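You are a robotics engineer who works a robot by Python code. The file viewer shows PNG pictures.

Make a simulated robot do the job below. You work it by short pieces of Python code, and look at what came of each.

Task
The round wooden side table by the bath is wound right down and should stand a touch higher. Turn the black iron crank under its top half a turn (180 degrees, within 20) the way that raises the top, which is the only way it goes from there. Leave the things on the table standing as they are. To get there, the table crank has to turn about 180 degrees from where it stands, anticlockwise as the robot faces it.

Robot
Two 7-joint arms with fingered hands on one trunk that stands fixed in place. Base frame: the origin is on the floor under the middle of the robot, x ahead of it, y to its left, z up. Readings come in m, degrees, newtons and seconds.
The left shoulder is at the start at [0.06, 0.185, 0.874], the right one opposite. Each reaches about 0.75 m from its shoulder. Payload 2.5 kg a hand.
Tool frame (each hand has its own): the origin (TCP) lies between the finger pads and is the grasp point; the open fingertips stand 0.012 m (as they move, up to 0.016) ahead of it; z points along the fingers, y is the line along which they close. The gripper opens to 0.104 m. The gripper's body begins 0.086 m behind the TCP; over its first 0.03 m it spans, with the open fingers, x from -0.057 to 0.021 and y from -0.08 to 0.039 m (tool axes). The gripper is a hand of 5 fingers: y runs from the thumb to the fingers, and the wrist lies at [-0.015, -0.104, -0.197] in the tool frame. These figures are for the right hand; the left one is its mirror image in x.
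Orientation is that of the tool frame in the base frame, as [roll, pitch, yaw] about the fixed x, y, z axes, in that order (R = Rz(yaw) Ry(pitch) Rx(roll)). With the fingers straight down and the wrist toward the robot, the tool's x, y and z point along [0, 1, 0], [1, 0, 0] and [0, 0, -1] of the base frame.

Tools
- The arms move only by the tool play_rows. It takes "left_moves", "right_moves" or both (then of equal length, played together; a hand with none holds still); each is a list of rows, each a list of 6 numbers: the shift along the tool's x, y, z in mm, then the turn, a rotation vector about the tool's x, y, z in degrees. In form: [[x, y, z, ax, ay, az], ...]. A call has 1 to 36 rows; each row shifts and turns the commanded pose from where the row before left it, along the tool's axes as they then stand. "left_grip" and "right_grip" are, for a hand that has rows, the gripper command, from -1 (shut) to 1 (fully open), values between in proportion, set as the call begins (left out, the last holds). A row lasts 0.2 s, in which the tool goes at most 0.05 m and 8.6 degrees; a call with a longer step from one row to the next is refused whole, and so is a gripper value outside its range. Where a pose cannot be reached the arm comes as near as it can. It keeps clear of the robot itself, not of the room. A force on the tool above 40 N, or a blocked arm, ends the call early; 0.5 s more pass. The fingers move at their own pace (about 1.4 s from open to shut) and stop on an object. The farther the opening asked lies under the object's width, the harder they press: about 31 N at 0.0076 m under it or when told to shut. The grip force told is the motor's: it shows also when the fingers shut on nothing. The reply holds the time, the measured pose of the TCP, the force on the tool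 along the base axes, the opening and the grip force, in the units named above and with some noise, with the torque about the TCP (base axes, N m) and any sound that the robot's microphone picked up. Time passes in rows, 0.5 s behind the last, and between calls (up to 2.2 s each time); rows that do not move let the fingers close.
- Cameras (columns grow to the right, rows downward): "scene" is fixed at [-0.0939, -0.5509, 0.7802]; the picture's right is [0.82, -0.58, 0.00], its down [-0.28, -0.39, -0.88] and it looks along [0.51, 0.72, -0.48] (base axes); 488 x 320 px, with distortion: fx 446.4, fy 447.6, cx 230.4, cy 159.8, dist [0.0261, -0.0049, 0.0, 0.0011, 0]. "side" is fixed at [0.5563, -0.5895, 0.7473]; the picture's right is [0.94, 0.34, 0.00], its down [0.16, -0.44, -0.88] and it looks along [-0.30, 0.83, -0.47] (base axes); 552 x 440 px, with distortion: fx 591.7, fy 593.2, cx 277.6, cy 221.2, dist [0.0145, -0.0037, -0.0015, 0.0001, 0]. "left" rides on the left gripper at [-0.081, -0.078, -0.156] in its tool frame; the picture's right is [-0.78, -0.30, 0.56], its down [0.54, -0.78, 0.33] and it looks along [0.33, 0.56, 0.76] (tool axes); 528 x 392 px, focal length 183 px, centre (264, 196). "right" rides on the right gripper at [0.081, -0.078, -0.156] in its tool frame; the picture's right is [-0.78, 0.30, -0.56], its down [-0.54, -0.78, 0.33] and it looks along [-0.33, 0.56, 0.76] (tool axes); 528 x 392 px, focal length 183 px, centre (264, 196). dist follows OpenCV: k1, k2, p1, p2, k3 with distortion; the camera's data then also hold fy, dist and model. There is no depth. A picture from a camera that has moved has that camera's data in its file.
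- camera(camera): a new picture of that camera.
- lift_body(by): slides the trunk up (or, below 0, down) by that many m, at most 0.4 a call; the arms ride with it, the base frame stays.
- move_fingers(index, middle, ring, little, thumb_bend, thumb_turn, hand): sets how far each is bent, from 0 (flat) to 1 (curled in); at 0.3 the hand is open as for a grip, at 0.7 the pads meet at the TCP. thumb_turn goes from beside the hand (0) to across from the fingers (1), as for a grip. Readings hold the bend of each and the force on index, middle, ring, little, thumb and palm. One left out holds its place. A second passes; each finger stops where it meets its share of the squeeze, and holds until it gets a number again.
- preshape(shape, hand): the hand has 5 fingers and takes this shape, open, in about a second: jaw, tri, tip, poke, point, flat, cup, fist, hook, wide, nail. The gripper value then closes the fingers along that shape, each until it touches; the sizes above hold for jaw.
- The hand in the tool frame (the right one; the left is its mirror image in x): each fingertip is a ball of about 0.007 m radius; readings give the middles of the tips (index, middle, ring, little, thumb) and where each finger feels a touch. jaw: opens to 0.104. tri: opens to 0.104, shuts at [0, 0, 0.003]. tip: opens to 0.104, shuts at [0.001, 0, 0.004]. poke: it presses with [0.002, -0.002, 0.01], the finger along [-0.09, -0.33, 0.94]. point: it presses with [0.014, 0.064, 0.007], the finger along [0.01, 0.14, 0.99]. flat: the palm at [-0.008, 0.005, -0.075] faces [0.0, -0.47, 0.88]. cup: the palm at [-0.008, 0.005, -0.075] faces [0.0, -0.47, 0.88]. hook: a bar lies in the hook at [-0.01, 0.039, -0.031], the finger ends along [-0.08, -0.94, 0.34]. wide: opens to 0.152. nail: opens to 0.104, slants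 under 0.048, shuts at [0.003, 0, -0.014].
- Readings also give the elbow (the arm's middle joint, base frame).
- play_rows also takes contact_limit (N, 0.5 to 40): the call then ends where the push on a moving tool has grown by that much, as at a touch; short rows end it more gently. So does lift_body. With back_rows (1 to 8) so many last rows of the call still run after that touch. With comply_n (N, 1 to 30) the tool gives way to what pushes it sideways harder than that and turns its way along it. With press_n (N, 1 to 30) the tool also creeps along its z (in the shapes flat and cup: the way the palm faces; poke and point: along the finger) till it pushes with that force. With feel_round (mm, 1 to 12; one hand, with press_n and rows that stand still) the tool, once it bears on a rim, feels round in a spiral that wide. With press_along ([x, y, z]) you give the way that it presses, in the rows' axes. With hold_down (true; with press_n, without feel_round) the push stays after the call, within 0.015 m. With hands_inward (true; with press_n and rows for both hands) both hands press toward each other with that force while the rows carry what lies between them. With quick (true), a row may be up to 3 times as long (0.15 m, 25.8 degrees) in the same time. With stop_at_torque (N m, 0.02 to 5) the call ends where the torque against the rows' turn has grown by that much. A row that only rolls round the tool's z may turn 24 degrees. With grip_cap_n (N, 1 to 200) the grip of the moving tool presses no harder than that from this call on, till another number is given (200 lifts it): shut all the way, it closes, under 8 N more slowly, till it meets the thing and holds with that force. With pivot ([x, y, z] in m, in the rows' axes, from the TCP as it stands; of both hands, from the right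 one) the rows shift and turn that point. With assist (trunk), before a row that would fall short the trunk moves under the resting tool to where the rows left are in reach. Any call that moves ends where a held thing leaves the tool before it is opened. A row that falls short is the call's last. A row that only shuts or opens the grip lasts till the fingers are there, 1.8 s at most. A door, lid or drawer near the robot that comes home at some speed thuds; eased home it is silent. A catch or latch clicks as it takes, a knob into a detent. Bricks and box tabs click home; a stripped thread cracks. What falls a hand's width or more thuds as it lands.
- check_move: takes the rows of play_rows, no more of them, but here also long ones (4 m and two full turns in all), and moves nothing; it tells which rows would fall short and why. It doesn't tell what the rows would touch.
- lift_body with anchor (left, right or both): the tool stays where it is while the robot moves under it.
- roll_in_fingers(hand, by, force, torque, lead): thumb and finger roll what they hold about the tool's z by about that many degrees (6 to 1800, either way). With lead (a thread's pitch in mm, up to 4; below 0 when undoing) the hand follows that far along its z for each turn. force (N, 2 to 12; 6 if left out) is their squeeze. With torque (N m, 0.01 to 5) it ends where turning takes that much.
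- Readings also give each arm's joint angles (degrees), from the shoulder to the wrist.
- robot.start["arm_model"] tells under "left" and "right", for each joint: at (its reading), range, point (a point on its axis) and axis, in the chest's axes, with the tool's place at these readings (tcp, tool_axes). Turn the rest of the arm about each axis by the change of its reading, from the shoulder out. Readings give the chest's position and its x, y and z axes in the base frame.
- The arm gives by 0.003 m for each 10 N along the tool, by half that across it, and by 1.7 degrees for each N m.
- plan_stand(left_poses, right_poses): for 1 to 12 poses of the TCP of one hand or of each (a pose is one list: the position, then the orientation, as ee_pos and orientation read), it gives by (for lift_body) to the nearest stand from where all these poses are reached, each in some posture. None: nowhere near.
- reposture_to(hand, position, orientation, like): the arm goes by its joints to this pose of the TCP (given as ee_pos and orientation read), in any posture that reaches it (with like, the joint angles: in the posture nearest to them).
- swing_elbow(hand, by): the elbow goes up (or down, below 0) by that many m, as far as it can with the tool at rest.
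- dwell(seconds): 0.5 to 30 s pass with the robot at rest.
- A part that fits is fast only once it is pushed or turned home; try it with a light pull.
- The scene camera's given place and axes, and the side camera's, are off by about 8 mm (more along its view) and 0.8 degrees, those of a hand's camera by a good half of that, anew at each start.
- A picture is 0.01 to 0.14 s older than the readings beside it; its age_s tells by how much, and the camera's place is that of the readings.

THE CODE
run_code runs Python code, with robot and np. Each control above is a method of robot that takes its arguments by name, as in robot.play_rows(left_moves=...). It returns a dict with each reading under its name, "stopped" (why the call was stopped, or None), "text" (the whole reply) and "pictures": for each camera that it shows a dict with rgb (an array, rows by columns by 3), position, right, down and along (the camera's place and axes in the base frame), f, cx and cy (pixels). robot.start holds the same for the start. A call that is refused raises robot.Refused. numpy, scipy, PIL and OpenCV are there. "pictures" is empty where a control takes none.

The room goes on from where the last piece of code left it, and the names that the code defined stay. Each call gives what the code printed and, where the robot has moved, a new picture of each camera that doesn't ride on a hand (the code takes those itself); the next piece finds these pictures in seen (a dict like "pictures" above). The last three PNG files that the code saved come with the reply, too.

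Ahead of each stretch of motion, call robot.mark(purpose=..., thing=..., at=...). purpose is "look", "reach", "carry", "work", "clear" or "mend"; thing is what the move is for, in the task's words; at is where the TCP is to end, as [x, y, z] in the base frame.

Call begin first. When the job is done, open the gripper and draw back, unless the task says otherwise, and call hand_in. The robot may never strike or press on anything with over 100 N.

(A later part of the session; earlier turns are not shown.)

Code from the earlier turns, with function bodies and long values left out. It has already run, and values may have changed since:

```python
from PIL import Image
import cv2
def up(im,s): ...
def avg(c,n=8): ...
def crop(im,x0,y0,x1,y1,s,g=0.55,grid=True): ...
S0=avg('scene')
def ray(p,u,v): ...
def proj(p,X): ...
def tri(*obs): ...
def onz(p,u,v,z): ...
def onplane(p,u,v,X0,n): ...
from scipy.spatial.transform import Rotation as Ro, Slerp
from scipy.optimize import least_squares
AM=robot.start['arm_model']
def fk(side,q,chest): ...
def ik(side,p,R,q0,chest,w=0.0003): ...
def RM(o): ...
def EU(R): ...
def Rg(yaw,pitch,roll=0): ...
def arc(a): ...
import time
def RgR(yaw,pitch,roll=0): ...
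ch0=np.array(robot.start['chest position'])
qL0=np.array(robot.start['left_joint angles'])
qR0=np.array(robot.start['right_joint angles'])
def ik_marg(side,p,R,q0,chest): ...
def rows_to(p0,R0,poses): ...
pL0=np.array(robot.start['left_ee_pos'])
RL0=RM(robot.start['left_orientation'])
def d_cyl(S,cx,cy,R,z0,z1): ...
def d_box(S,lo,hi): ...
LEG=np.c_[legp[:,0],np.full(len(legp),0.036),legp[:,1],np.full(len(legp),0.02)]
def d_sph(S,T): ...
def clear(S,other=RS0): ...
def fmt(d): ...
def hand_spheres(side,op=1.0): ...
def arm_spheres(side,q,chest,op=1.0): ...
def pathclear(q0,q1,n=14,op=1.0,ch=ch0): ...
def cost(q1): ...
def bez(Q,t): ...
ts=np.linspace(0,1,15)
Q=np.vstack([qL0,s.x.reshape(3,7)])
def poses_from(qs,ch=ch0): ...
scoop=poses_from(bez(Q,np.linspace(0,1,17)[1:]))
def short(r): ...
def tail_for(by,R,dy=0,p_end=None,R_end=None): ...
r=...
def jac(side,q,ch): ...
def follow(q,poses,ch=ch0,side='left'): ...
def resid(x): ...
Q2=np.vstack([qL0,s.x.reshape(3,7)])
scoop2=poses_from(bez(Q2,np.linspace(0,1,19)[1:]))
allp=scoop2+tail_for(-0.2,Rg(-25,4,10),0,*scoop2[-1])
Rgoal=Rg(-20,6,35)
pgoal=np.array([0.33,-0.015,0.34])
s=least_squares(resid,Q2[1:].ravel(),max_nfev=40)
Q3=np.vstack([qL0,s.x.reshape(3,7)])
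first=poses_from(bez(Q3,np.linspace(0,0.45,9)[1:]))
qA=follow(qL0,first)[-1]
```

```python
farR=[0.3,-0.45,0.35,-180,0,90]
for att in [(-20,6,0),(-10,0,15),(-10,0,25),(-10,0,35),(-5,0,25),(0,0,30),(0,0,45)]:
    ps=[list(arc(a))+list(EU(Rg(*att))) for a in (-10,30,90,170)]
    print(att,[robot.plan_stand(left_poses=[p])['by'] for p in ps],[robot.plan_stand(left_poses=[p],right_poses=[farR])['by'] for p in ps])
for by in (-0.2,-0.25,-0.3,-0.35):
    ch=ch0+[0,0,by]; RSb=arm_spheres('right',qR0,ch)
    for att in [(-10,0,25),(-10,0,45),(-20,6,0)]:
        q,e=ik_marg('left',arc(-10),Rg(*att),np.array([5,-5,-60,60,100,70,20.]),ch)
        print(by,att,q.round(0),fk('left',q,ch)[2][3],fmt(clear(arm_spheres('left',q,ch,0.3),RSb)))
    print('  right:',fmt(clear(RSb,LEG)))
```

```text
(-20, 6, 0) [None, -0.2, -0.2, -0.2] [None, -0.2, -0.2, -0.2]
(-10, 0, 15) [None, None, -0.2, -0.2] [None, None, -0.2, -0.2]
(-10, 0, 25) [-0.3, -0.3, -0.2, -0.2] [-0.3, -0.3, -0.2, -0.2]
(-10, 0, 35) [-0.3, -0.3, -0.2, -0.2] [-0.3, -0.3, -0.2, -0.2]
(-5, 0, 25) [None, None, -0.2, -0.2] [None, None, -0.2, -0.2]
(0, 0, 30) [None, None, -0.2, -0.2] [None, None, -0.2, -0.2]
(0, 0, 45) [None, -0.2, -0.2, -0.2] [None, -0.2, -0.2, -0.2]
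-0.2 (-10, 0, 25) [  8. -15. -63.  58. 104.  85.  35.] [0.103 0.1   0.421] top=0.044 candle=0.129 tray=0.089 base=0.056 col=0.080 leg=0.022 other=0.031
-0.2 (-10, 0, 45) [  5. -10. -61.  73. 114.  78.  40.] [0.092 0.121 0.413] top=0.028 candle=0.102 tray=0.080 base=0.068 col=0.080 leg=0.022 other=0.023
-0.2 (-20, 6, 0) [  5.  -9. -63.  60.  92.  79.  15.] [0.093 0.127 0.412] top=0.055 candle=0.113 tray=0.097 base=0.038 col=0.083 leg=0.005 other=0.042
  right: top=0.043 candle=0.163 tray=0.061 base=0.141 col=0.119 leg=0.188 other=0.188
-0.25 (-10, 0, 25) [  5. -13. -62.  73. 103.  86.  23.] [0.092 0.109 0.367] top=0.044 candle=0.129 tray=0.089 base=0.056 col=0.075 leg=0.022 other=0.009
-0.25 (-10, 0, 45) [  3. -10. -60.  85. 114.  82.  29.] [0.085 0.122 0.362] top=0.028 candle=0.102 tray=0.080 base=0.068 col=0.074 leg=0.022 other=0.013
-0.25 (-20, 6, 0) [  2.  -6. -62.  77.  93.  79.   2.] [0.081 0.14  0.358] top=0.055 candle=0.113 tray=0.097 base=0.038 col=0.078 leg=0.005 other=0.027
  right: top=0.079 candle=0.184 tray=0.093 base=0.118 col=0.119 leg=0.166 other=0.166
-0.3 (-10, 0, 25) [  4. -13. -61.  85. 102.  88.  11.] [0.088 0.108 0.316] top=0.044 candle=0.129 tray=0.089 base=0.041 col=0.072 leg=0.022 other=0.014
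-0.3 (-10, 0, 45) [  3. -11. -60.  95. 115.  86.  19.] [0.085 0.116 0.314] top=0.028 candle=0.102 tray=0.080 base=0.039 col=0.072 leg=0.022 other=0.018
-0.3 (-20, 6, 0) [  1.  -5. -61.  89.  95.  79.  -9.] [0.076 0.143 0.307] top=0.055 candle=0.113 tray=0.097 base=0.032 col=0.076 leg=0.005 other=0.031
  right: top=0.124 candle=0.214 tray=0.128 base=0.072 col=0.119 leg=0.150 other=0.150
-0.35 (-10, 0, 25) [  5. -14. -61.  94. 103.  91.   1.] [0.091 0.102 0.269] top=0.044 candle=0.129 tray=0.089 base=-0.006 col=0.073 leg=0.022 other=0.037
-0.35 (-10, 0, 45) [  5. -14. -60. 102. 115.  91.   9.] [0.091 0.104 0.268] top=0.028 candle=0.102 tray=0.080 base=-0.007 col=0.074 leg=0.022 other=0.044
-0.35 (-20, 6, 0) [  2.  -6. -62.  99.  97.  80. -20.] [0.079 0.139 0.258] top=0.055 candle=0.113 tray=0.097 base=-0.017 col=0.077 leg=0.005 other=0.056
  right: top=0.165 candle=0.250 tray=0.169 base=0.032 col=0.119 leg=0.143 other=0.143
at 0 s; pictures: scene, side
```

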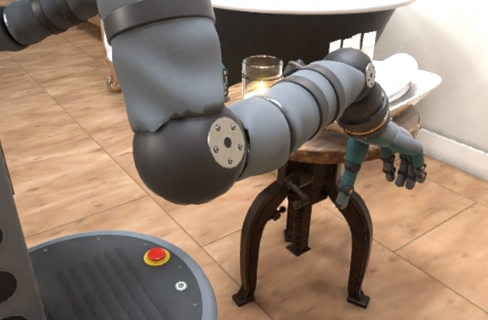

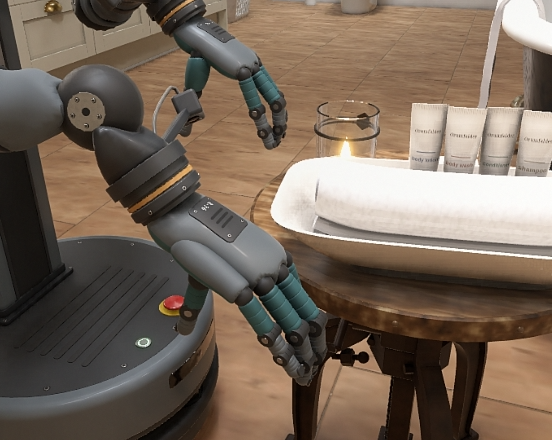

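```python
def lin(p0,R0,p1,R1,n,ease=False):
    rv=Ro.from_matrix(R1@R0.T).as_rotvec(); out=[]
    for k in range(1,n+1):
        t=k/n
        if ease: t=0.5*t+0.5*(3*t*t-2*t**3)
        out.append((p0+(p1-p0)*t,Ro.from_rotvec(rv*t).as_matrix()@R0))
    return out
def follow_c(q,poses,ch=ch0,side='left'):
    q=q.copy();out=[]
    for p,R in poses:
        for it in range(3):
            a,b,J=jac(side,q,ch); e=np.r_[p-a,Ro.from_matrix(R@b.T).as_rotvec()]
            q+=np.degrees(J.T@np.linalg.solve(J@J.T+1e-5*np.eye(6),e))
        out.append(q.copy())
    return np.array(out)
pm0,Rm0,_=fk('left',qL0,ch0)
def legA(x,n=8):
    pA=x[:3]/100; RA=Ro.from_rotvec(x[3:6],degrees=True).as_matrix()@Rm0
    ps=lin(pm0,Rm0,pA,RA,n)
    return [(p+np.array([x[13]/100,0,0])*4*t*(1-t),R) for (p,R),t in zip(ps,np.arange(1,n+1)/n)]
Rgoal=Rg(-18,0,35); pgoal=np.array([0.33,-0.01,0.325])
def res2(x,verbose=False):
    qs1=follow_c(qL0,legA(x)); qB=x[6:13]
    qs=np.vstack([qL0,qs1,[qs1[-1]+(qB-qs1[-1])*t for t in np.linspace(0,1,9)[1:]]])
    r=[];ps=[];Rs=[]
    for q in qs:
        p,R,pts=fk('left',q,ch0);ps.append(p);Rs.append(R)
        c=clear(arm_spheres('left',q,ch0,0.5)); c.pop('other')
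        r+=[40*max(0,0.04-v) for v in c.values()]; r+=[0.05*max(0,3-q[1])]
        if verbose: print(q.round(0),p,'hand',(R@[0,0.603,0.798]).round(2),fmt(c))
    ps=np.array(ps)
    r+=list(10*np.diff(ps,axis=0).ravel())
    for a,b in zip(Rs[:-1],Rs[1:]): r+=list(1.0*Ro.from_matrix(b@a.T).as_rotvec())
    r+=list(0.01*np.diff(qs,axis=0).ravel())
    r+=list(8*(ps[-1]-pgoal)); r+=list(1.6*Ro.from_matrix(Rs[-1]@Rgoal.T).as_rotvec())
    r+=[0.05*max(0,55-qB[5]),0.05*max(0,35-qB[3])]
    return np.array(r)
pA,RA=first[-1]
x0=np.r_[pA*100+[0,0,-4],Ro.from_matrix(RA@Rm0.T).as_rotvec(degrees=True),Q3[3],-1]
t0=time.time(); s=least_squares(res2,x0,max_nfev=30,diff_step=None); print(s.cost,time.time()-t0); xs=s.x; print(xs.round(1))
res2(xs,True)
qB=xs[6:13]; pB,RB,ptsB=fk('left',qB,ch0); print(ptsB[5],ptsB[3])
q=qB
for by in (-0.1,-0.2,-0.27):
    q,e=ik_marg('left',pB,RB,q,ch0+[0,0,by]); print(by,q.round(0),e)
print(follow(qB,[(pB+[0,0,0.1],RB),(pB+[0,0,0.2],RB),(pB+[0,0,0.27],RB)]).round(0))
```

```text
0.6187653030680393 16.926968574523926
[ 22.8   5.5  40.7 -67.7  10.3  34.  -11.6   0.2 -50.7  48.6  72.4  54.5  74.   -1.4]
[-22.  12. -43. 137. -31. -83.  38.] [0.26  0.051 0.503] hand [ 0.61 -0.   -0.8 ] top=0.048 candle=0.048 tray=0.049 base=0.267 col=0.073 leg=0.179
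[-28.  15. -38. 137. -25. -75.  45.] [0.249 0.051 0.491] hand [ 0.59 -0.07 -0.8 ] top=0.044 candle=0.057 tray=0.062 base=0.255 col=0.079 leg=0.181
[-33.  19. -33. 137. -18. -66.  52.] [0.241 0.052 0.479] hand [ 0.58 -0.15 -0.8 ] top=0.042 candle=0.065 tray=0.074 base=0.238 col=0.087 leg=0.182
[-37.  21. -28. 134. -11. -55.  59.] [0.234 0.052 0.467] hand [ 0.58 -0.22 -0.79] top=0.041 candle=0.073 tray=0.085 base=0.220 col=0.096 leg=0.183
[-40.  24. -24. 130.  -4. -45.  64.] [0.229 0.053 0.455] hand [ 0.58 -0.3  -0.76] top=0.039 candle=0.080 tray=0.092 base=0.202 col=0.098 leg=0.184
[-42.  26. -22. 125.   3. -34.  68.] [0.226 0.053 0.443] hand [ 0.59 -0.36 -0.72] top=0.040 candle=0.086 tray=0.099 base=0.185 col=0.101 leg=0.185
[-42.  28. -21. 119.  10. -23.  72.] [0.225 0.054 0.431] hand [ 0.6  -0.42 -0.68] top=0.044 candle=0.092 tray=0.104 base=0.165 col=0.103 leg=0.185
[-40.  30. -24. 111.  18. -12.  75.] [0.225 0.055 0.419] hand [ 0.62 -0.47 -0.63] top=0.046 candle=0.096 tray=0.110 base=0.146 col=0.107 leg=0.184
[-35.  33. -29. 102.  26.  -1.  79.] [0.228 0.055 0.407] hand [ 0.64 -0.52 -0.57] top=0.049 candle=0.101 tray=0.115 base=0.128 col=0.112 leg=0.174
[-33.  29. -32.  96.  32.   6.  78.] [0.24  0.043 0.4  ] hand [ 0.7  -0.5  -0.51] top=0.042 candle=0.095 tray=0.106 base=0.117 col=0.107 leg=0.158
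[-30.  25. -35.  89.  38.  13.  78.] [0.254 0.034 0.393] hand [ 0.75 -0.47 -0.47] top=0.039 candle=0.092 tray=0.100 base=0.105 col=0.103 leg=0.143
[-27.  21. -37.  82.  43.  20.  77.] [0.266 0.027 0.385] hand [ 0.8  -0.41 -0.43] top=0.040 candle=0.091 tray=0.097 base=0.093 col=0.097 leg=0.128
[-24.  17. -40.  76.  49.  27.  76.] [0.278 0.022 0.377] hand [ 0.85 -0.34 -0.41] top=0.046 candle=0.091 tray=0.097 base=0.081 col=0.082 leg=0.114
[-21.  13. -43.  69.  55.  34.  76.] [0.288 0.018 0.368] hand [ 0.88 -0.26 -0.4 ] top=0.046 candle=0.094 tray=0.101 base=0.070 col=0.069 leg=0.102
[-18.   8. -45.  62.  61.  41.  75.] [0.297 0.017 0.36 ] hand [ 0.91 -0.17 -0.39] top=0.043 candle=0.098 tray=0.100 base=0.061 col=0.057 leg=0.091
[-15.   4. -48.  55.  67.  48.  75.] [0.303 0.016 0.352] hand [ 0.92 -0.07 -0.39] top=0.044 candle=0.103 tray=0.099 base=0.054 col=0.050 leg=0.082
[-12.   0. -51.  49.  72.  54.  74.] [0.307 0.017 0.347] hand [ 0.92  0.03 -0.39] top=0.046 candle=0.107 tray=0.099 base=0.049 col=0.044 leg=0.077
[0.092 0.033 0.404] [0.018 0.171 0.607]
-0.1 [-17.  15. -59.  89.  97.  59.  43.] 4.2358665692257926e-05
-0.2 [-21.  19. -60. 116. 106.  65.  20.] 9.972541252726842e-05
-0.27 [-23.  18. -61. 131. 109.  70.   4.] 0.0002730170139059399
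[[-28.   7. -44.  89.  84.  46.  43.]
 [-38.   7. -42. 116.  96.  44.  15.]
 [-41.   4. -46. 131. 104.  48.  -4.]]
at 0 s; pictures: none, as the robot has not moved
```

```python
dp=pL0-pm0
pathA=[(p+dp,R) for p,R in legA(xs,10)]
pR0=np.array(robot.start['right_ee_pos']);RR0=RM(robot.start['right_orientation'])
pathR=lin(pR0,RR0,pR0+[-0.01,-0.09,0.01],RR0,10,True)
lm=rows_to(pL0,RL0,pathA); rm=rows_to(pR0,RR0,pathR)
print(np.array(lm).round(1))
ck=robot.check_move(left_moves=lm,right_moves=rm); print(ck['text'])
if 'fall short' not in ck['text']:
    robot.mark(purpose='reach',thing='table crank',at=[0.42,-0.051,0.303])
    r=robot.play_rows(left_moves=lm,right_moves=rm,left_grip=-0.1)
    print(r['text'])
```

```text
[[ 0.4 -8.4  9.6  0.6 -6.7 -3.5]
 [ 2.  -7.1  9.6  1.  -6.8 -3.4]
 [ 3.4 -5.6  9.3  1.  -6.8 -3.4]
 [ 4.6 -4.   8.9  1.  -6.8 -3.4]
 [ 5.6 -2.4  8.4  1.  -6.8 -3.4]
 [ 6.3 -0.8  7.7  1.  -6.8 -3.4]
 [ 6.8  0.8  6.9  1.  -6.8 -3.4]
 [ 7.   2.4  6.1  1.  -6.8 -3.4]
 [ 7.   3.9  5.3  1.  -6.8 -3.4]
 [ 6.8  5.4  4.6  1.  -6.8 -3.4]]
every row is in reach
left fingertips at the last pose, as now bent (base frame): [[0.279, 0.071, 0.385], [0.271, 0.075, 0.37], [0.262, 0.083, 0.358], [0.249, 0.103, 0.354], [0.178, 0.033, 0.431]]
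right fingertips at the last pose, as now bent (base frame): [[0.442, -0.303, 0.431], [0.443, -0.32, 0.43], [0.443, -0.337, 0.434], [0.441, -0.352, 0.453], [0.325, -0.31, 0.432]]
time_s: 2.5
left_ee_pos: [0.2272, 0.0565, 0.405]
left_orientation: [-131.9, 54.6, 155.1]
left_force: [-0.1, 1.0, -0.8]
left_ft_torque: [-0.01, 0.01, -0.01]
left_grip_width: 0.0463
left_gripper_force: 0.0
left_shape: jaw
left_bend: [0.52, 0.52, 0.52, 0.52, 0.53, 1.0]
left_finger forces: [0.1, 0.0, 0.1, 0.1, 0.1, 0.0]
left_fingertips: [[-0.0064, 0.031, 0.0042], [0.0104, 0.0296, 0.0039], [0.0271, 0.0306, -0.0006], [0.042, 0.0328, -0.0127], [-0.0006, -0.03, 0.003]]
left_joint angles: [-35.5, 33.0, -29.2, 101.9, 26.7, 0.0, 78.3]
left_elbow: [-0.0604, 0.3241, 0.6755]
right_ee_pos: [0.3849, -0.3094, 0.432]
right_orientation: [-179.9, -0.1, 90.1]
right_force: [0.2, 0.9, -0.6]
right_ft_torque: [0.01, 0.02, 0.01]
right_grip_width: 0.1036
right_gripper_force: 0.0
right_shape: jaw
right_bend: [0.3, 0.3, 0.3, 0.3, 0.3, 0.97]
right_finger forces: [0.0, 0.1, 0.0, 0.0, 0.1, 0.0]
right_fingertips: [[0.0057, 0.0585, 0.0031], [-0.0106, 0.0594, 0.0039], [-0.0281, 0.0591, -0.0001], [-0.0431, 0.057, -0.0192], [0.0003, -0.059, 0.0021]]
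right_joint angles: [-14.0, 41.1, -3.1, 103.7, 29.9, -48.5, 15.0]
right_elbow: [0.0297, -0.3628, 0.6701]
left joints allow a turn about the tool's z of: [360.0, -170.0]
right joints allow a turn about the tool's z of: [200.0, -180.0]
trunk travel left (down, up): [-0.429, 0.421]
chest position: [0.0008, 0.0001, 0.8743]
chest axes: [[1.0, 0.0, -0.001], [0.0, 1.0, 0.0006], [0.001, -0.0006, 1.0]]
at 2 s; pictures: scene, side
```

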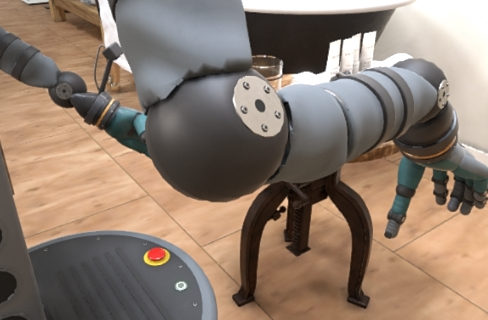

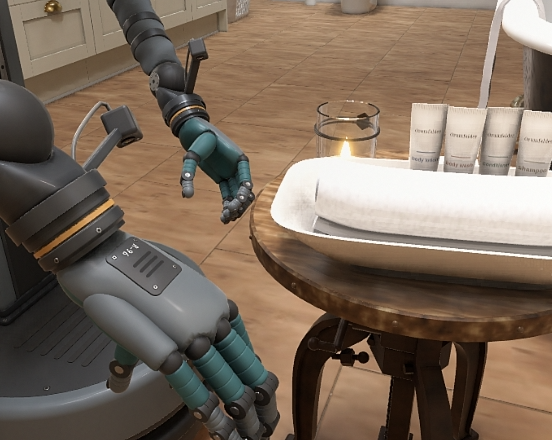

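```python
rA=r
D1=avg('side'); L1=avg('left',4)
Image.fromarray(crop(D1['rgb'],290,295,390,375,12)).save('a.png')
Image.fromarray(crop(L1['rgb'],0,0,528,392,2,0.7,False)).save('b.png')
qA=np.array(r['left_joint angles'])
for t,c in zip(np.linspace(0,1,9),pathclear(qA,qB,9,0.5)): print(round(t,2),fk('left',qA+(qB-qA)*t,ch0)[0],fmt(c))
print(fk('left',qA,ch0)[0],r['left_ee_pos'],pB,EU(RB))
```

```text
0.0 [0.228 0.057 0.406] top=0.049 candle=0.101 tray=0.116 base=0.127 col=0.111 leg=0.173 other=0.236
0.12 [0.241 0.045 0.399] top=0.043 candle=0.096 tray=0.107 base=0.116 col=0.107 leg=0.158 other=0.225
0.25 [0.254 0.036 0.392] top=0.040 candle=0.093 tray=0.101 base=0.104 col=0.103 leg=0.142 other=0.216
0.38 [0.267 0.029 0.384] top=0.041 candle=0.091 tray=0.098 base=0.092 col=0.097 leg=0.128 other=0.211
0.5 [0.278 0.023 0.376] top=0.047 candle=0.091 tray=0.098 base=0.080 col=0.081 leg=0.114 other=0.209
0.62 [0.288 0.02  0.367] top=0.046 candle=0.094 tray=0.102 base=0.070 col=0.069 leg=0.101 other=0.210
0.75 [0.296 0.018 0.359] top=0.044 candle=0.099 tray=0.101 base=0.061 col=0.057 leg=0.091 other=0.209
0.88 [0.303 0.017 0.352] top=0.044 candle=0.104 tray=0.099 base=0.053 col=0.049 leg=0.082 other=0.206
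1.0 [0.307 0.017 0.347] top=0.046 candle=0.107 tray=0.099 base=0.049 col=0.044 leg=0.077 other=0.205
[0.228 0.057 0.406] [0.2272, 0.0565, 0.405] [0.307 0.017 0.347] [ -93.001   52.542 -121.929]
at 2 s; pictures: a.png, b.png
```

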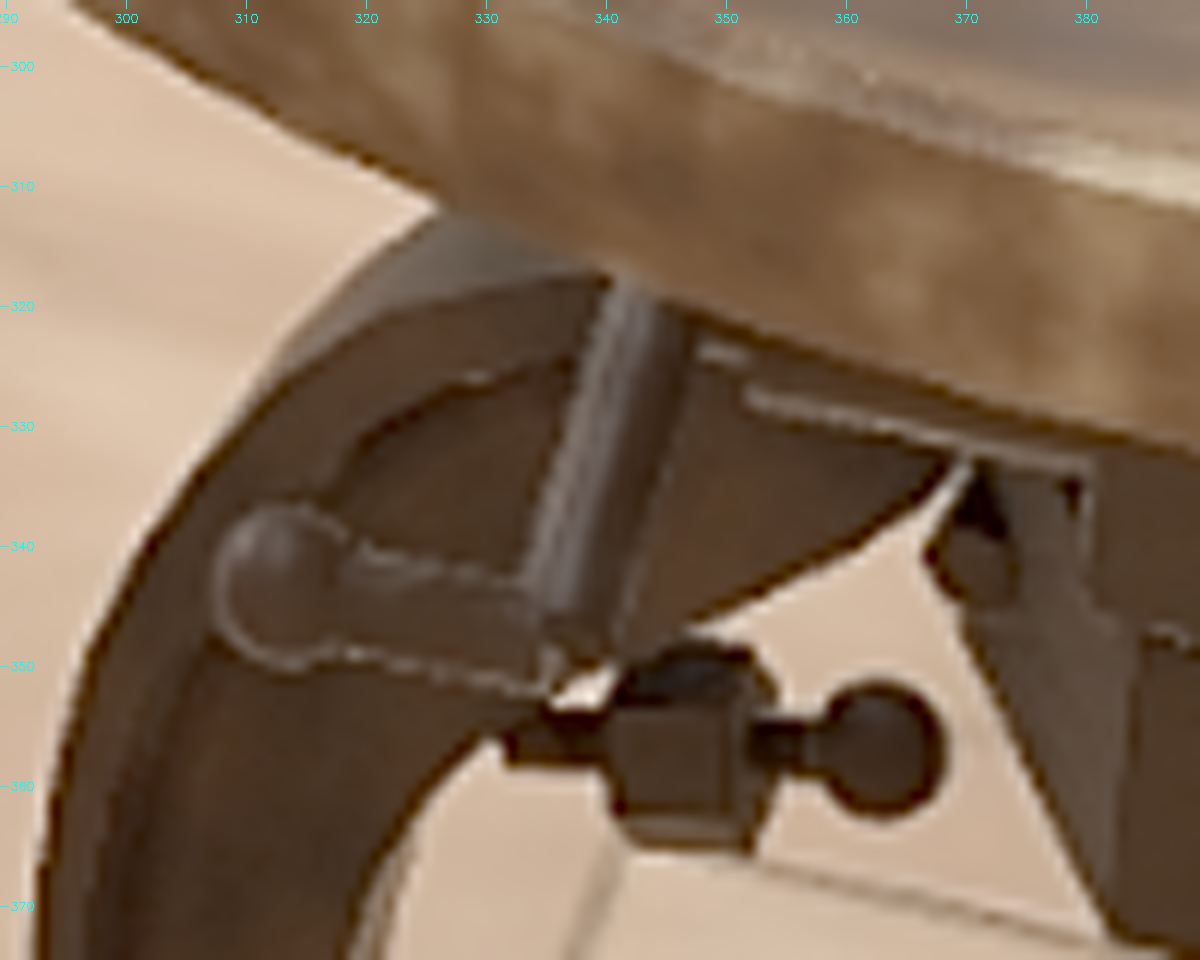

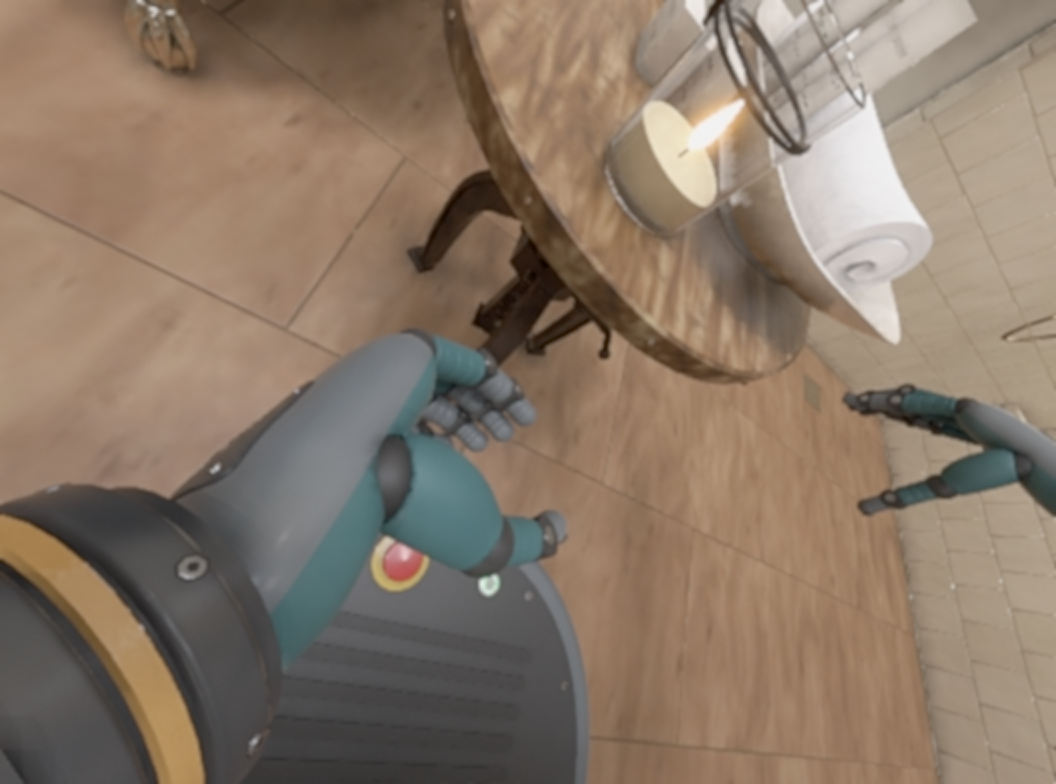

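```python
print('ball',tri((S0,296,204.5),(D1,313.7,343.3)),tri((S0,296,204.5),(D1,313.7,343.3),(L1,302.3,176.8)))
r=robot.reposture_to(hand='left',position=[float(v) for v in pB],orientation=[float(v) for v in EU(RB)],like=[float(v) for v in qB])
print(r['text']); rB=r
L2=avg('left',4); D2=avg('side',4); S2=avg('scene',4)
Image.fromarray(crop(L2['rgb'],0,0,528,392,2,0.7,False)).save('b.png')
```

```text
ball (array([ 0.413, -0.055,  0.298]), [0.0053, 0.0053]) (array([ 0.409, -0.06 ,  0.3  ]), [0.0071, 0.0058, 0.0058])
time_s: 4.5
left_ee_pos: [0.3078, 0.0163, 0.3465]
left_orientation: [-93.3, 52.5, -122.2]
left_force: [-0.2, 0.0, -0.2]
left_ft_torque: [0.0, -0.01, -0.02]
left_grip_width: 0.046
left_gripper_force: 0.0
left_shape: jaw
left_bend: [0.52, 0.52, 0.52, 0.52, 0.53, 1.0]
left_finger forces: [0.1, 0.0, 0.1, 0.0, 0.0, 0.1]
left_fingertips: [[-0.0064, 0.031, 0.0042], [0.0104, 0.0296, 0.0039], [0.0271, 0.0306, -0.0006], [0.042, 0.0328, -0.0127], [-0.0006, -0.03, 0.003]]
left_joint angles: [-12.0, -0.1, -49.6, 48.8, 71.3, 53.9, 74.0]
left_elbow: [0.0174, 0.1693, 0.6068]
right_ee_pos: [0.3843, -0.3098, 0.4334]
right_orientation: [-179.9, -0.1, 90.0]
right_force: [-0.6, -0.4, 0.3]
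right_ft_torque: [0.01, 0.04, 0.01]
right_grip_width: 0.1036
right_gripper_force: 0.1
right_shape: jaw
right_bend: [0.3, 0.3, 0.3, 0.3, 0.3, 0.97]
right_finger forces: [0.0, 0.0, 0.0, 0.0, 0.0, 0.0]
right_fingertips: [[0.0057, 0.0585, 0.0031], [-0.0106, 0.0594, 0.0039], [-0.0281, 0.0591, -0.0001], [-0.0431, 0.057, -0.0192], [0.0003, -0.059, 0.0021]]
right_joint angles: [-14.0, 41.0, -3.0, 103.6, 29.8, -48.4, 14.9]
right_elbow: [0.0282, -0.3613, 0.6688]
trunk travel left (down, up): [-0.429, 0.421]
chest position: [0.0004, -0.0009, 0.8741]
chest axes: [[1.0, 0.0, -0.0013], [0.0, 1.0, 0.0016], [0.0013, -0.0016, 1.0]]
at 5 s; pictures: scene, side, b.png
```

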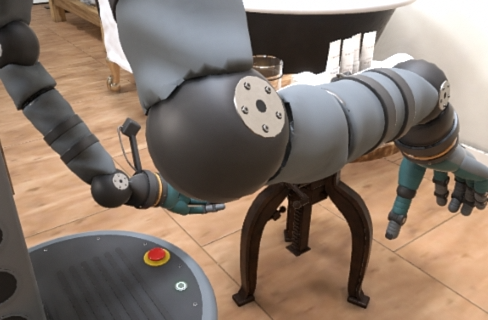

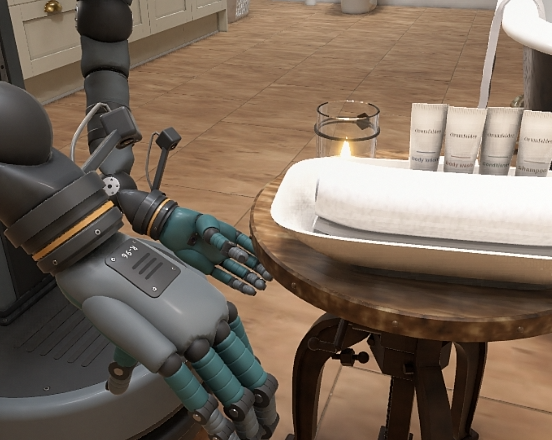

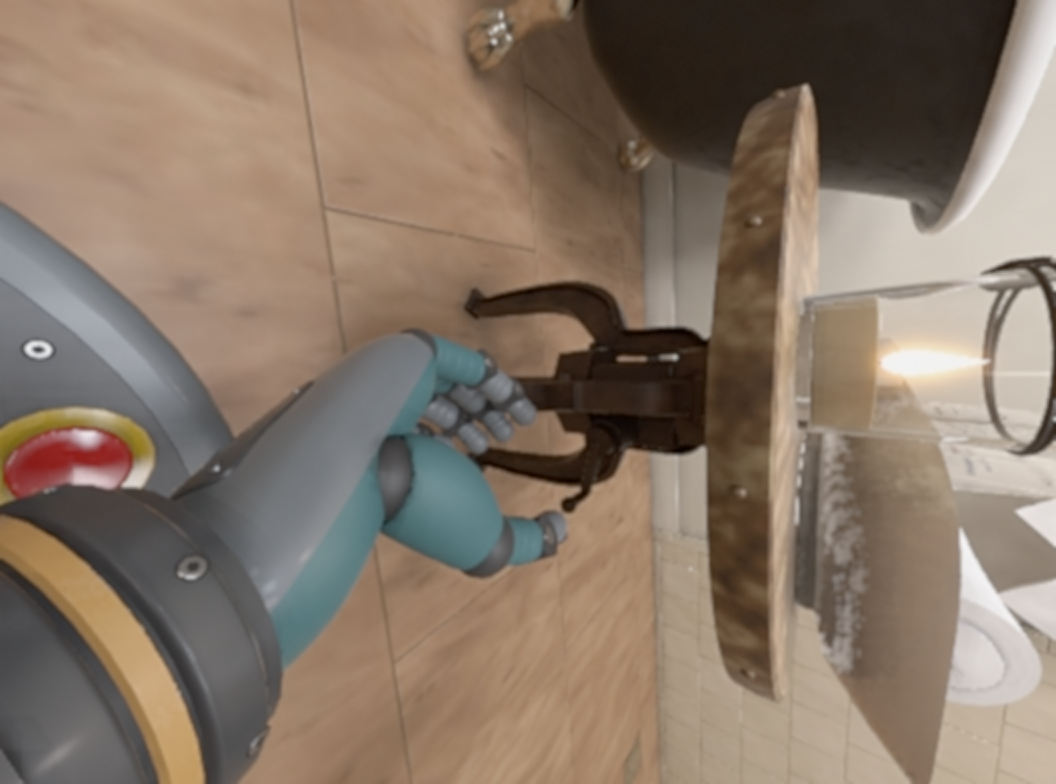

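```python
Image.fromarray(crop(L2['rgb'],260,150,370,270,9,0.45)).save('a.png')
qB_=np.array(rB['left_joint angles']); pB_,RB_,_=fk('left',qB_,ch0); qR1=np.array(rB['right_joint angles'])
C=np.array([0.42,-0.003,0.311])
def att(a):
    return Rg(-12,0,np.interp(a,[-10,90,170],[40,10,0]))
for by in (-0.22,-0.27):
    ch=ch0+[0,0,by]; RSb=arm_spheres('right',qR1,ch)
    q=follow(qB_,[(pB_+[0,0,-by],RB_)])[-1]; print(by,q.round(0),fk('left',q,ch)[2][3])
    ps=[(arc(-10)+[-0.05,0,0],att(-10))]+[(arc(a),att(a)) for a in range(-10,171,30)]
    for q in follow(q,ps,ch): print('  ',q.round(0),fk('left',q,ch)[2][3],fmt(clear(arm_spheres('left',q,ch,0.2),RSb)))
```

```text
-0.22 [-40.   5. -42. 121.  98.  43.   9.] [-0.103  0.194  0.438]
   [-21. -21. -43.  81.  81.  60.  32.] [-0.014  0.075  0.418] top=0.079 candle=0.148 tray=0.119 base=0.034 col=-0.034 leg=0.051 other=0.111
   [-12. -24. -37.  75.  84.  57.  30.] [0.024 0.064 0.415] top=0.031 candle=0.108 tray=0.082 base=0.066 col=0.004 leg=0.027 other=0.088
   [-13. -25. -39.  78.  80.  61.  23.] [0.022 0.062 0.416] top=0.038 candle=0.113 tray=0.079 base=0.082 col=0.002 leg=0.038 other=0.084
   [-14. -23. -40.  82.  77.  62.  15.] [0.016 0.07  0.413] top=0.026 candle=0.082 tray=0.066 base=0.095 col=-0.004 leg=0.037 other=0.096
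   [-15. -18. -39.  87.  74.  62.  10.] [0.011 0.088 0.406] top=0.020 candle=0.062 tray=0.060 base=0.099 col=-0.007 leg=0.028 other=0.119
   [-15. -14. -38.  90.  73.  61.   9.] [0.006 0.11  0.4  ] top=0.027 candle=0.060 tray=0.067 base=0.091 col=0.000 leg=0.019 other=0.147
   [-15.  -9. -36.  88.  71.  61.  11.] [0.008 0.129 0.395] top=0.040 candle=0.075 tray=0.086 base=0.070 col=0.016 leg=0.012 other=0.170
   [-13.  -7. -36.  81.  69.  64.  17.] [0.017 0.141 0.391] top=0.042 candle=0.099 tray=0.100 base=0.040 col=0.031 leg=0.008 other=0.188
-0.27 [-43.   3. -45. 131. 104.  46.  -4.] [-0.113  0.186  0.396]
   [-25. -23. -45.  92.  83.  60.  21.] [-0.03   0.068  0.378] top=0.079 candle=0.148 tray=0.119 base=0.034 col=-0.050 leg=0.051 other=0.108
   [-17. -27. -39.  87.  87.  57.  18.] [0.008 0.054 0.374] top=0.031 candle=0.108 tray=0.082 base=0.066 col=-0.012 leg=0.027 other=0.085
   [-17. -27. -41.  89.  82.  60.  11.] [0.008 0.051 0.375] top=0.038 candle=0.113 tray=0.079 base=0.082 col=-0.012 leg=0.038 other=0.086
   [-17. -25. -42.  93.  78.  61.   4.] [0.004 0.059 0.371] top=0.026 candle=0.082 tray=0.066 base=0.095 col=-0.016 leg=0.037 other=0.102
   [-18. -21. -41.  97.  75.  60.  -1.] [-0.001  0.077  0.364] top=0.020 candle=0.062 tray=0.060 base=0.089 col=-0.021 leg=0.028 other=0.125
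   [-18. -16. -39. 101.  75.  58.  -3.] [-0.005  0.099  0.356] top=0.027 candle=0.060 tray=0.067 base=0.081 col=-0.016 leg=0.019 other=0.150
   [-18. -11. -37. 100.  74.  58.  -0.] [-0.006  0.121  0.35 ] top=0.040 candle=0.075 tray=0.086 base=0.070 col=0.002 leg=0.012 other=0.168
   [-17.  -8. -36.  95.  72.  60.   5.] [0.    0.137 0.345] top=0.042 candle=0.099 tray=0.100 base=0.040 col=0.019 leg=0.008 other=0.179
at 5 s; pictures: a.png
```

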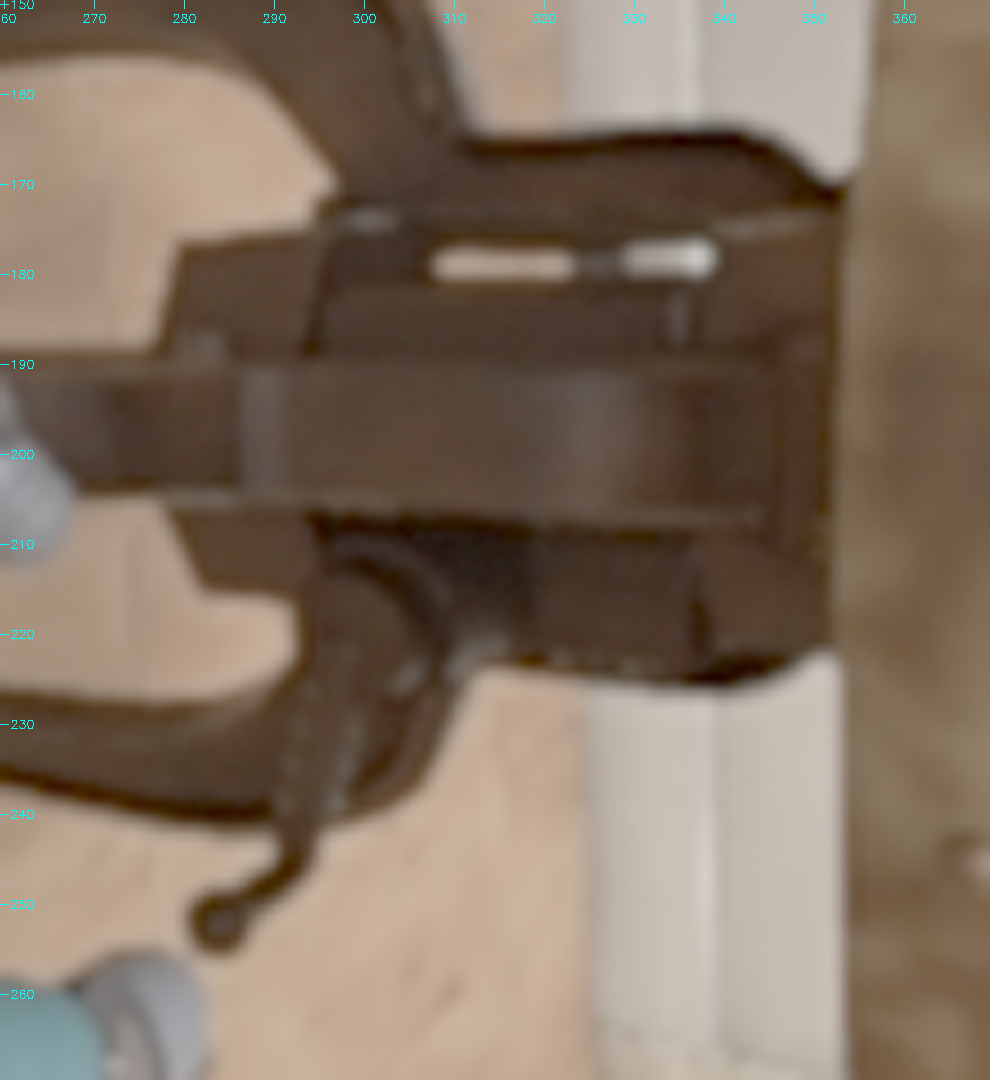

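```python
r=robot.lift_body(by=-0.27,anchor='left')
print(r['text']); rC=r
L3=avg('left',6); D3=avg('side',8); S3=avg('scene',8)
Image.fromarray(crop(S3['rgb'],140,110,350,260,6,0.6)).save('a.png')
Image.fromarray(crop(D3['rgb'],140,170,400,380,4,0.6)).save('b.png')
```

```text
time_s: 9.0
left_ee_pos: [0.3072, 0.0178, 0.3465]
left_orientation: [-93.5, 52.4, -122.4]
left_force: [-0.3, -0.1, -0.3]
left_ft_torque: [-0.03, 0.0, 0.0]
left_grip_width: 0.046
left_gripper_force: 0.0
left_shape: jaw
left_bend: [0.52, 0.52, 0.52, 0.52, 0.53, 1.0]
left_finger forces: [0.1, 0.0, 0.0, 0.0, 0.0, 0.0]
left_fingertips: [[-0.0064, 0.031, 0.0042], [0.0104, 0.0296, 0.0039], [0.0271, 0.0306, -0.0006], [0.042, 0.0328, -0.0127], [-0.0006, -0.03, 0.003]]
left_joint angles: [-40.8, 5.3, -46.6, 131.7, 104.4, 48.9, -3.9]
left_elbow: [-0.1037, 0.1949, 0.3917]
right_ee_pos: [0.3837, -0.3099, 0.1637]
right_orientation: [-179.9, -0.1, 90.0]
right_force: [0.4, -0.3, 0.2]
right_ft_torque: [0.0, 0.0, -0.01]
right_grip_width: 0.1036
right_gripper_force: 0.0
right_shape: jaw
right_bend: [0.3, 0.3, 0.3, 0.3, 0.3, 0.97]
right_finger forces: [0.1, 0.1, 0.0, 0.0, 0.0, 0.0]
right_fingertips: [[0.0057, 0.0585, 0.0031], [-0.0106, 0.0594, 0.0039], [-0.0281, 0.0591, -0.0001], [-0.0431, 0.057, -0.0192], [0.0003, -0.059, 0.0021]]
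right_joint angles: [-13.9, 41.1, -3.1, 103.7, 29.9, -48.6, 15.0]
right_elbow: [0.0289, -0.3635, 0.4016]
trunk travel left (down, up): [-0.159, 0.691]
chest position: [-0.0001, -0.0006, 0.6042]
chest axes: [[1.0, 0.0, -0.0009], [0.0, 1.0, 0.0014], [0.0009, -0.0014, 1.0]]
at 9 s; pictures: scene, side, a.png, b.png
```

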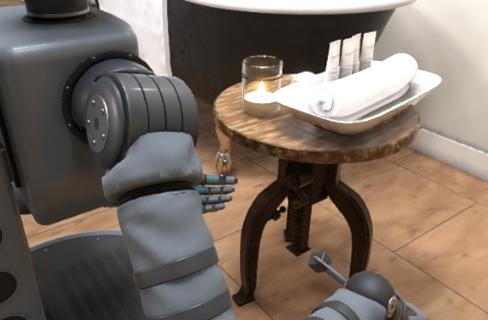

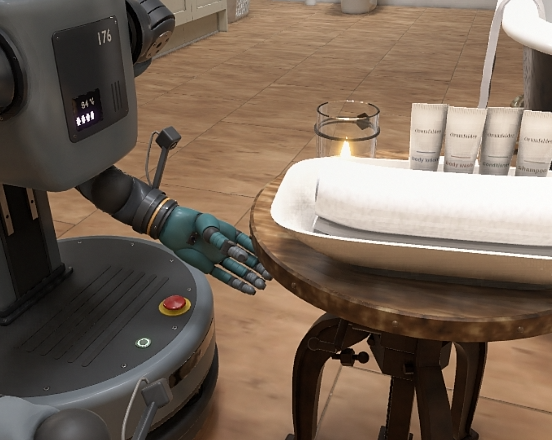

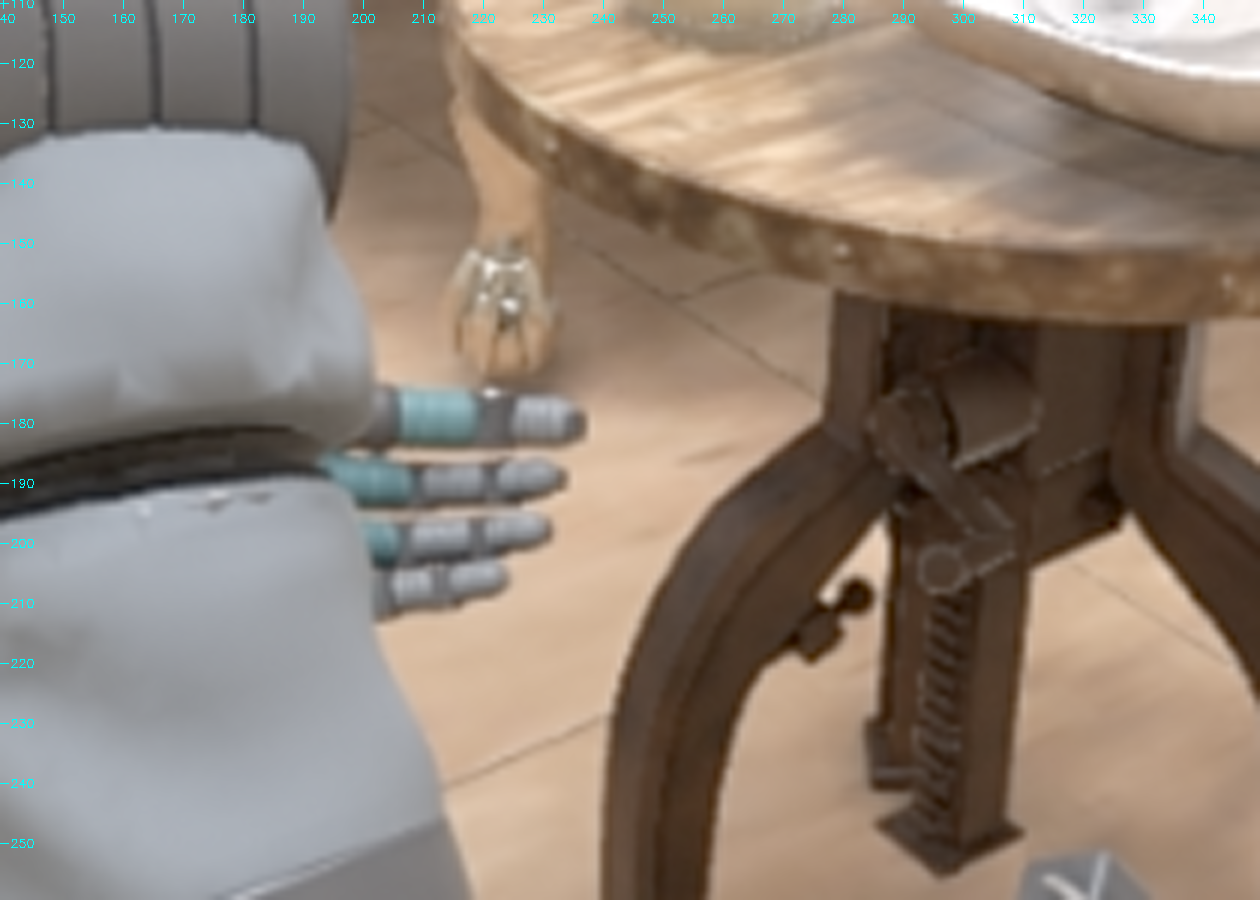

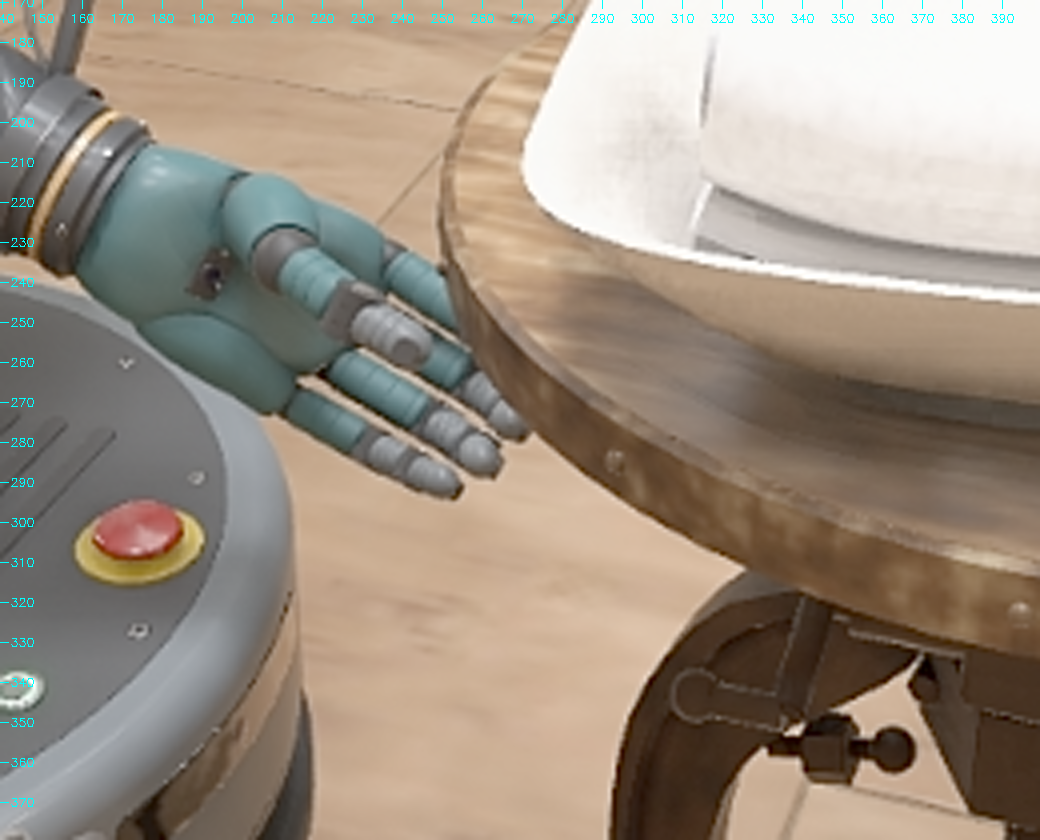

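```python
def tips(r,side='left'):
    return np.array(r[side+'_fingertips'])@RM(r[side+'_orientation']).T+np.array(r[side+'_ee_pos'])
def cropm(p,x0,y0,x1,y1,s,g=0.55,pts=None,col=(255,0,0),rad=None):
    c=crop(p['rgb'],x0,y0,x1,y1,s,g)
    if pts is not None:
        for X in np.atleast_2d(pts):
            u,v=proj(p,X)[0]; cc=(int((u-x0+0.5)*s),int((v-y0+0.5)*s))
            cv2.drawMarker(c,cc,col,cv2.MARKER_CROSS,8,1)
            if rad: cv2.circle(c,cc,int(s*p['f']*rad/((X-p['position'])@p['along'])),col,1)
    return c
T3=tips(rC); print(T3); print(proj(S3,T3),proj(D3,T3),proj(L3,T3))
Image.fromarray(np.hstack([cropm(S3,200,165,250,220,14,0.8,T3,rad=0.007),cropm(D3,225,240,280,295,14,0.8,T3,rad=0.007)])).save('a.png')
Image.fromarray(cropm(L3,210,180,320,290,9,0.5,T3,rad=0.007)).save('b.png')
Image.fromarray(np.hstack([cropm(S3,275,160,320,215,16,0.45),cropm(L1,280,140,325,195,16,0.6)])).save('c.png')
```

```text
[[ 0.324  0.041  0.333]
 [ 0.318  0.031  0.32 ]
 [ 0.309  0.026  0.306]
 [ 0.295  0.025  0.294]
 [ 0.299 -0.004  0.365]]
[[229.502 184.158]
 [229.7   192.932]
 [227.562 201.879]
 [221.319 210.052]
 [232.394 183.82 ]] [[272.393 260.54 ]
 [265.558 271.243]
 [257.867 280.835]
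 [247.954 286.737]
 [240.756 252.595]] [[263.309 203.643]
 [252.298 212.123]
 [239.017 217.637]
 [222.275 219.926]
 [276.869 257.576]]
at 9 s; pictures: a.png, b.png, c.png
```

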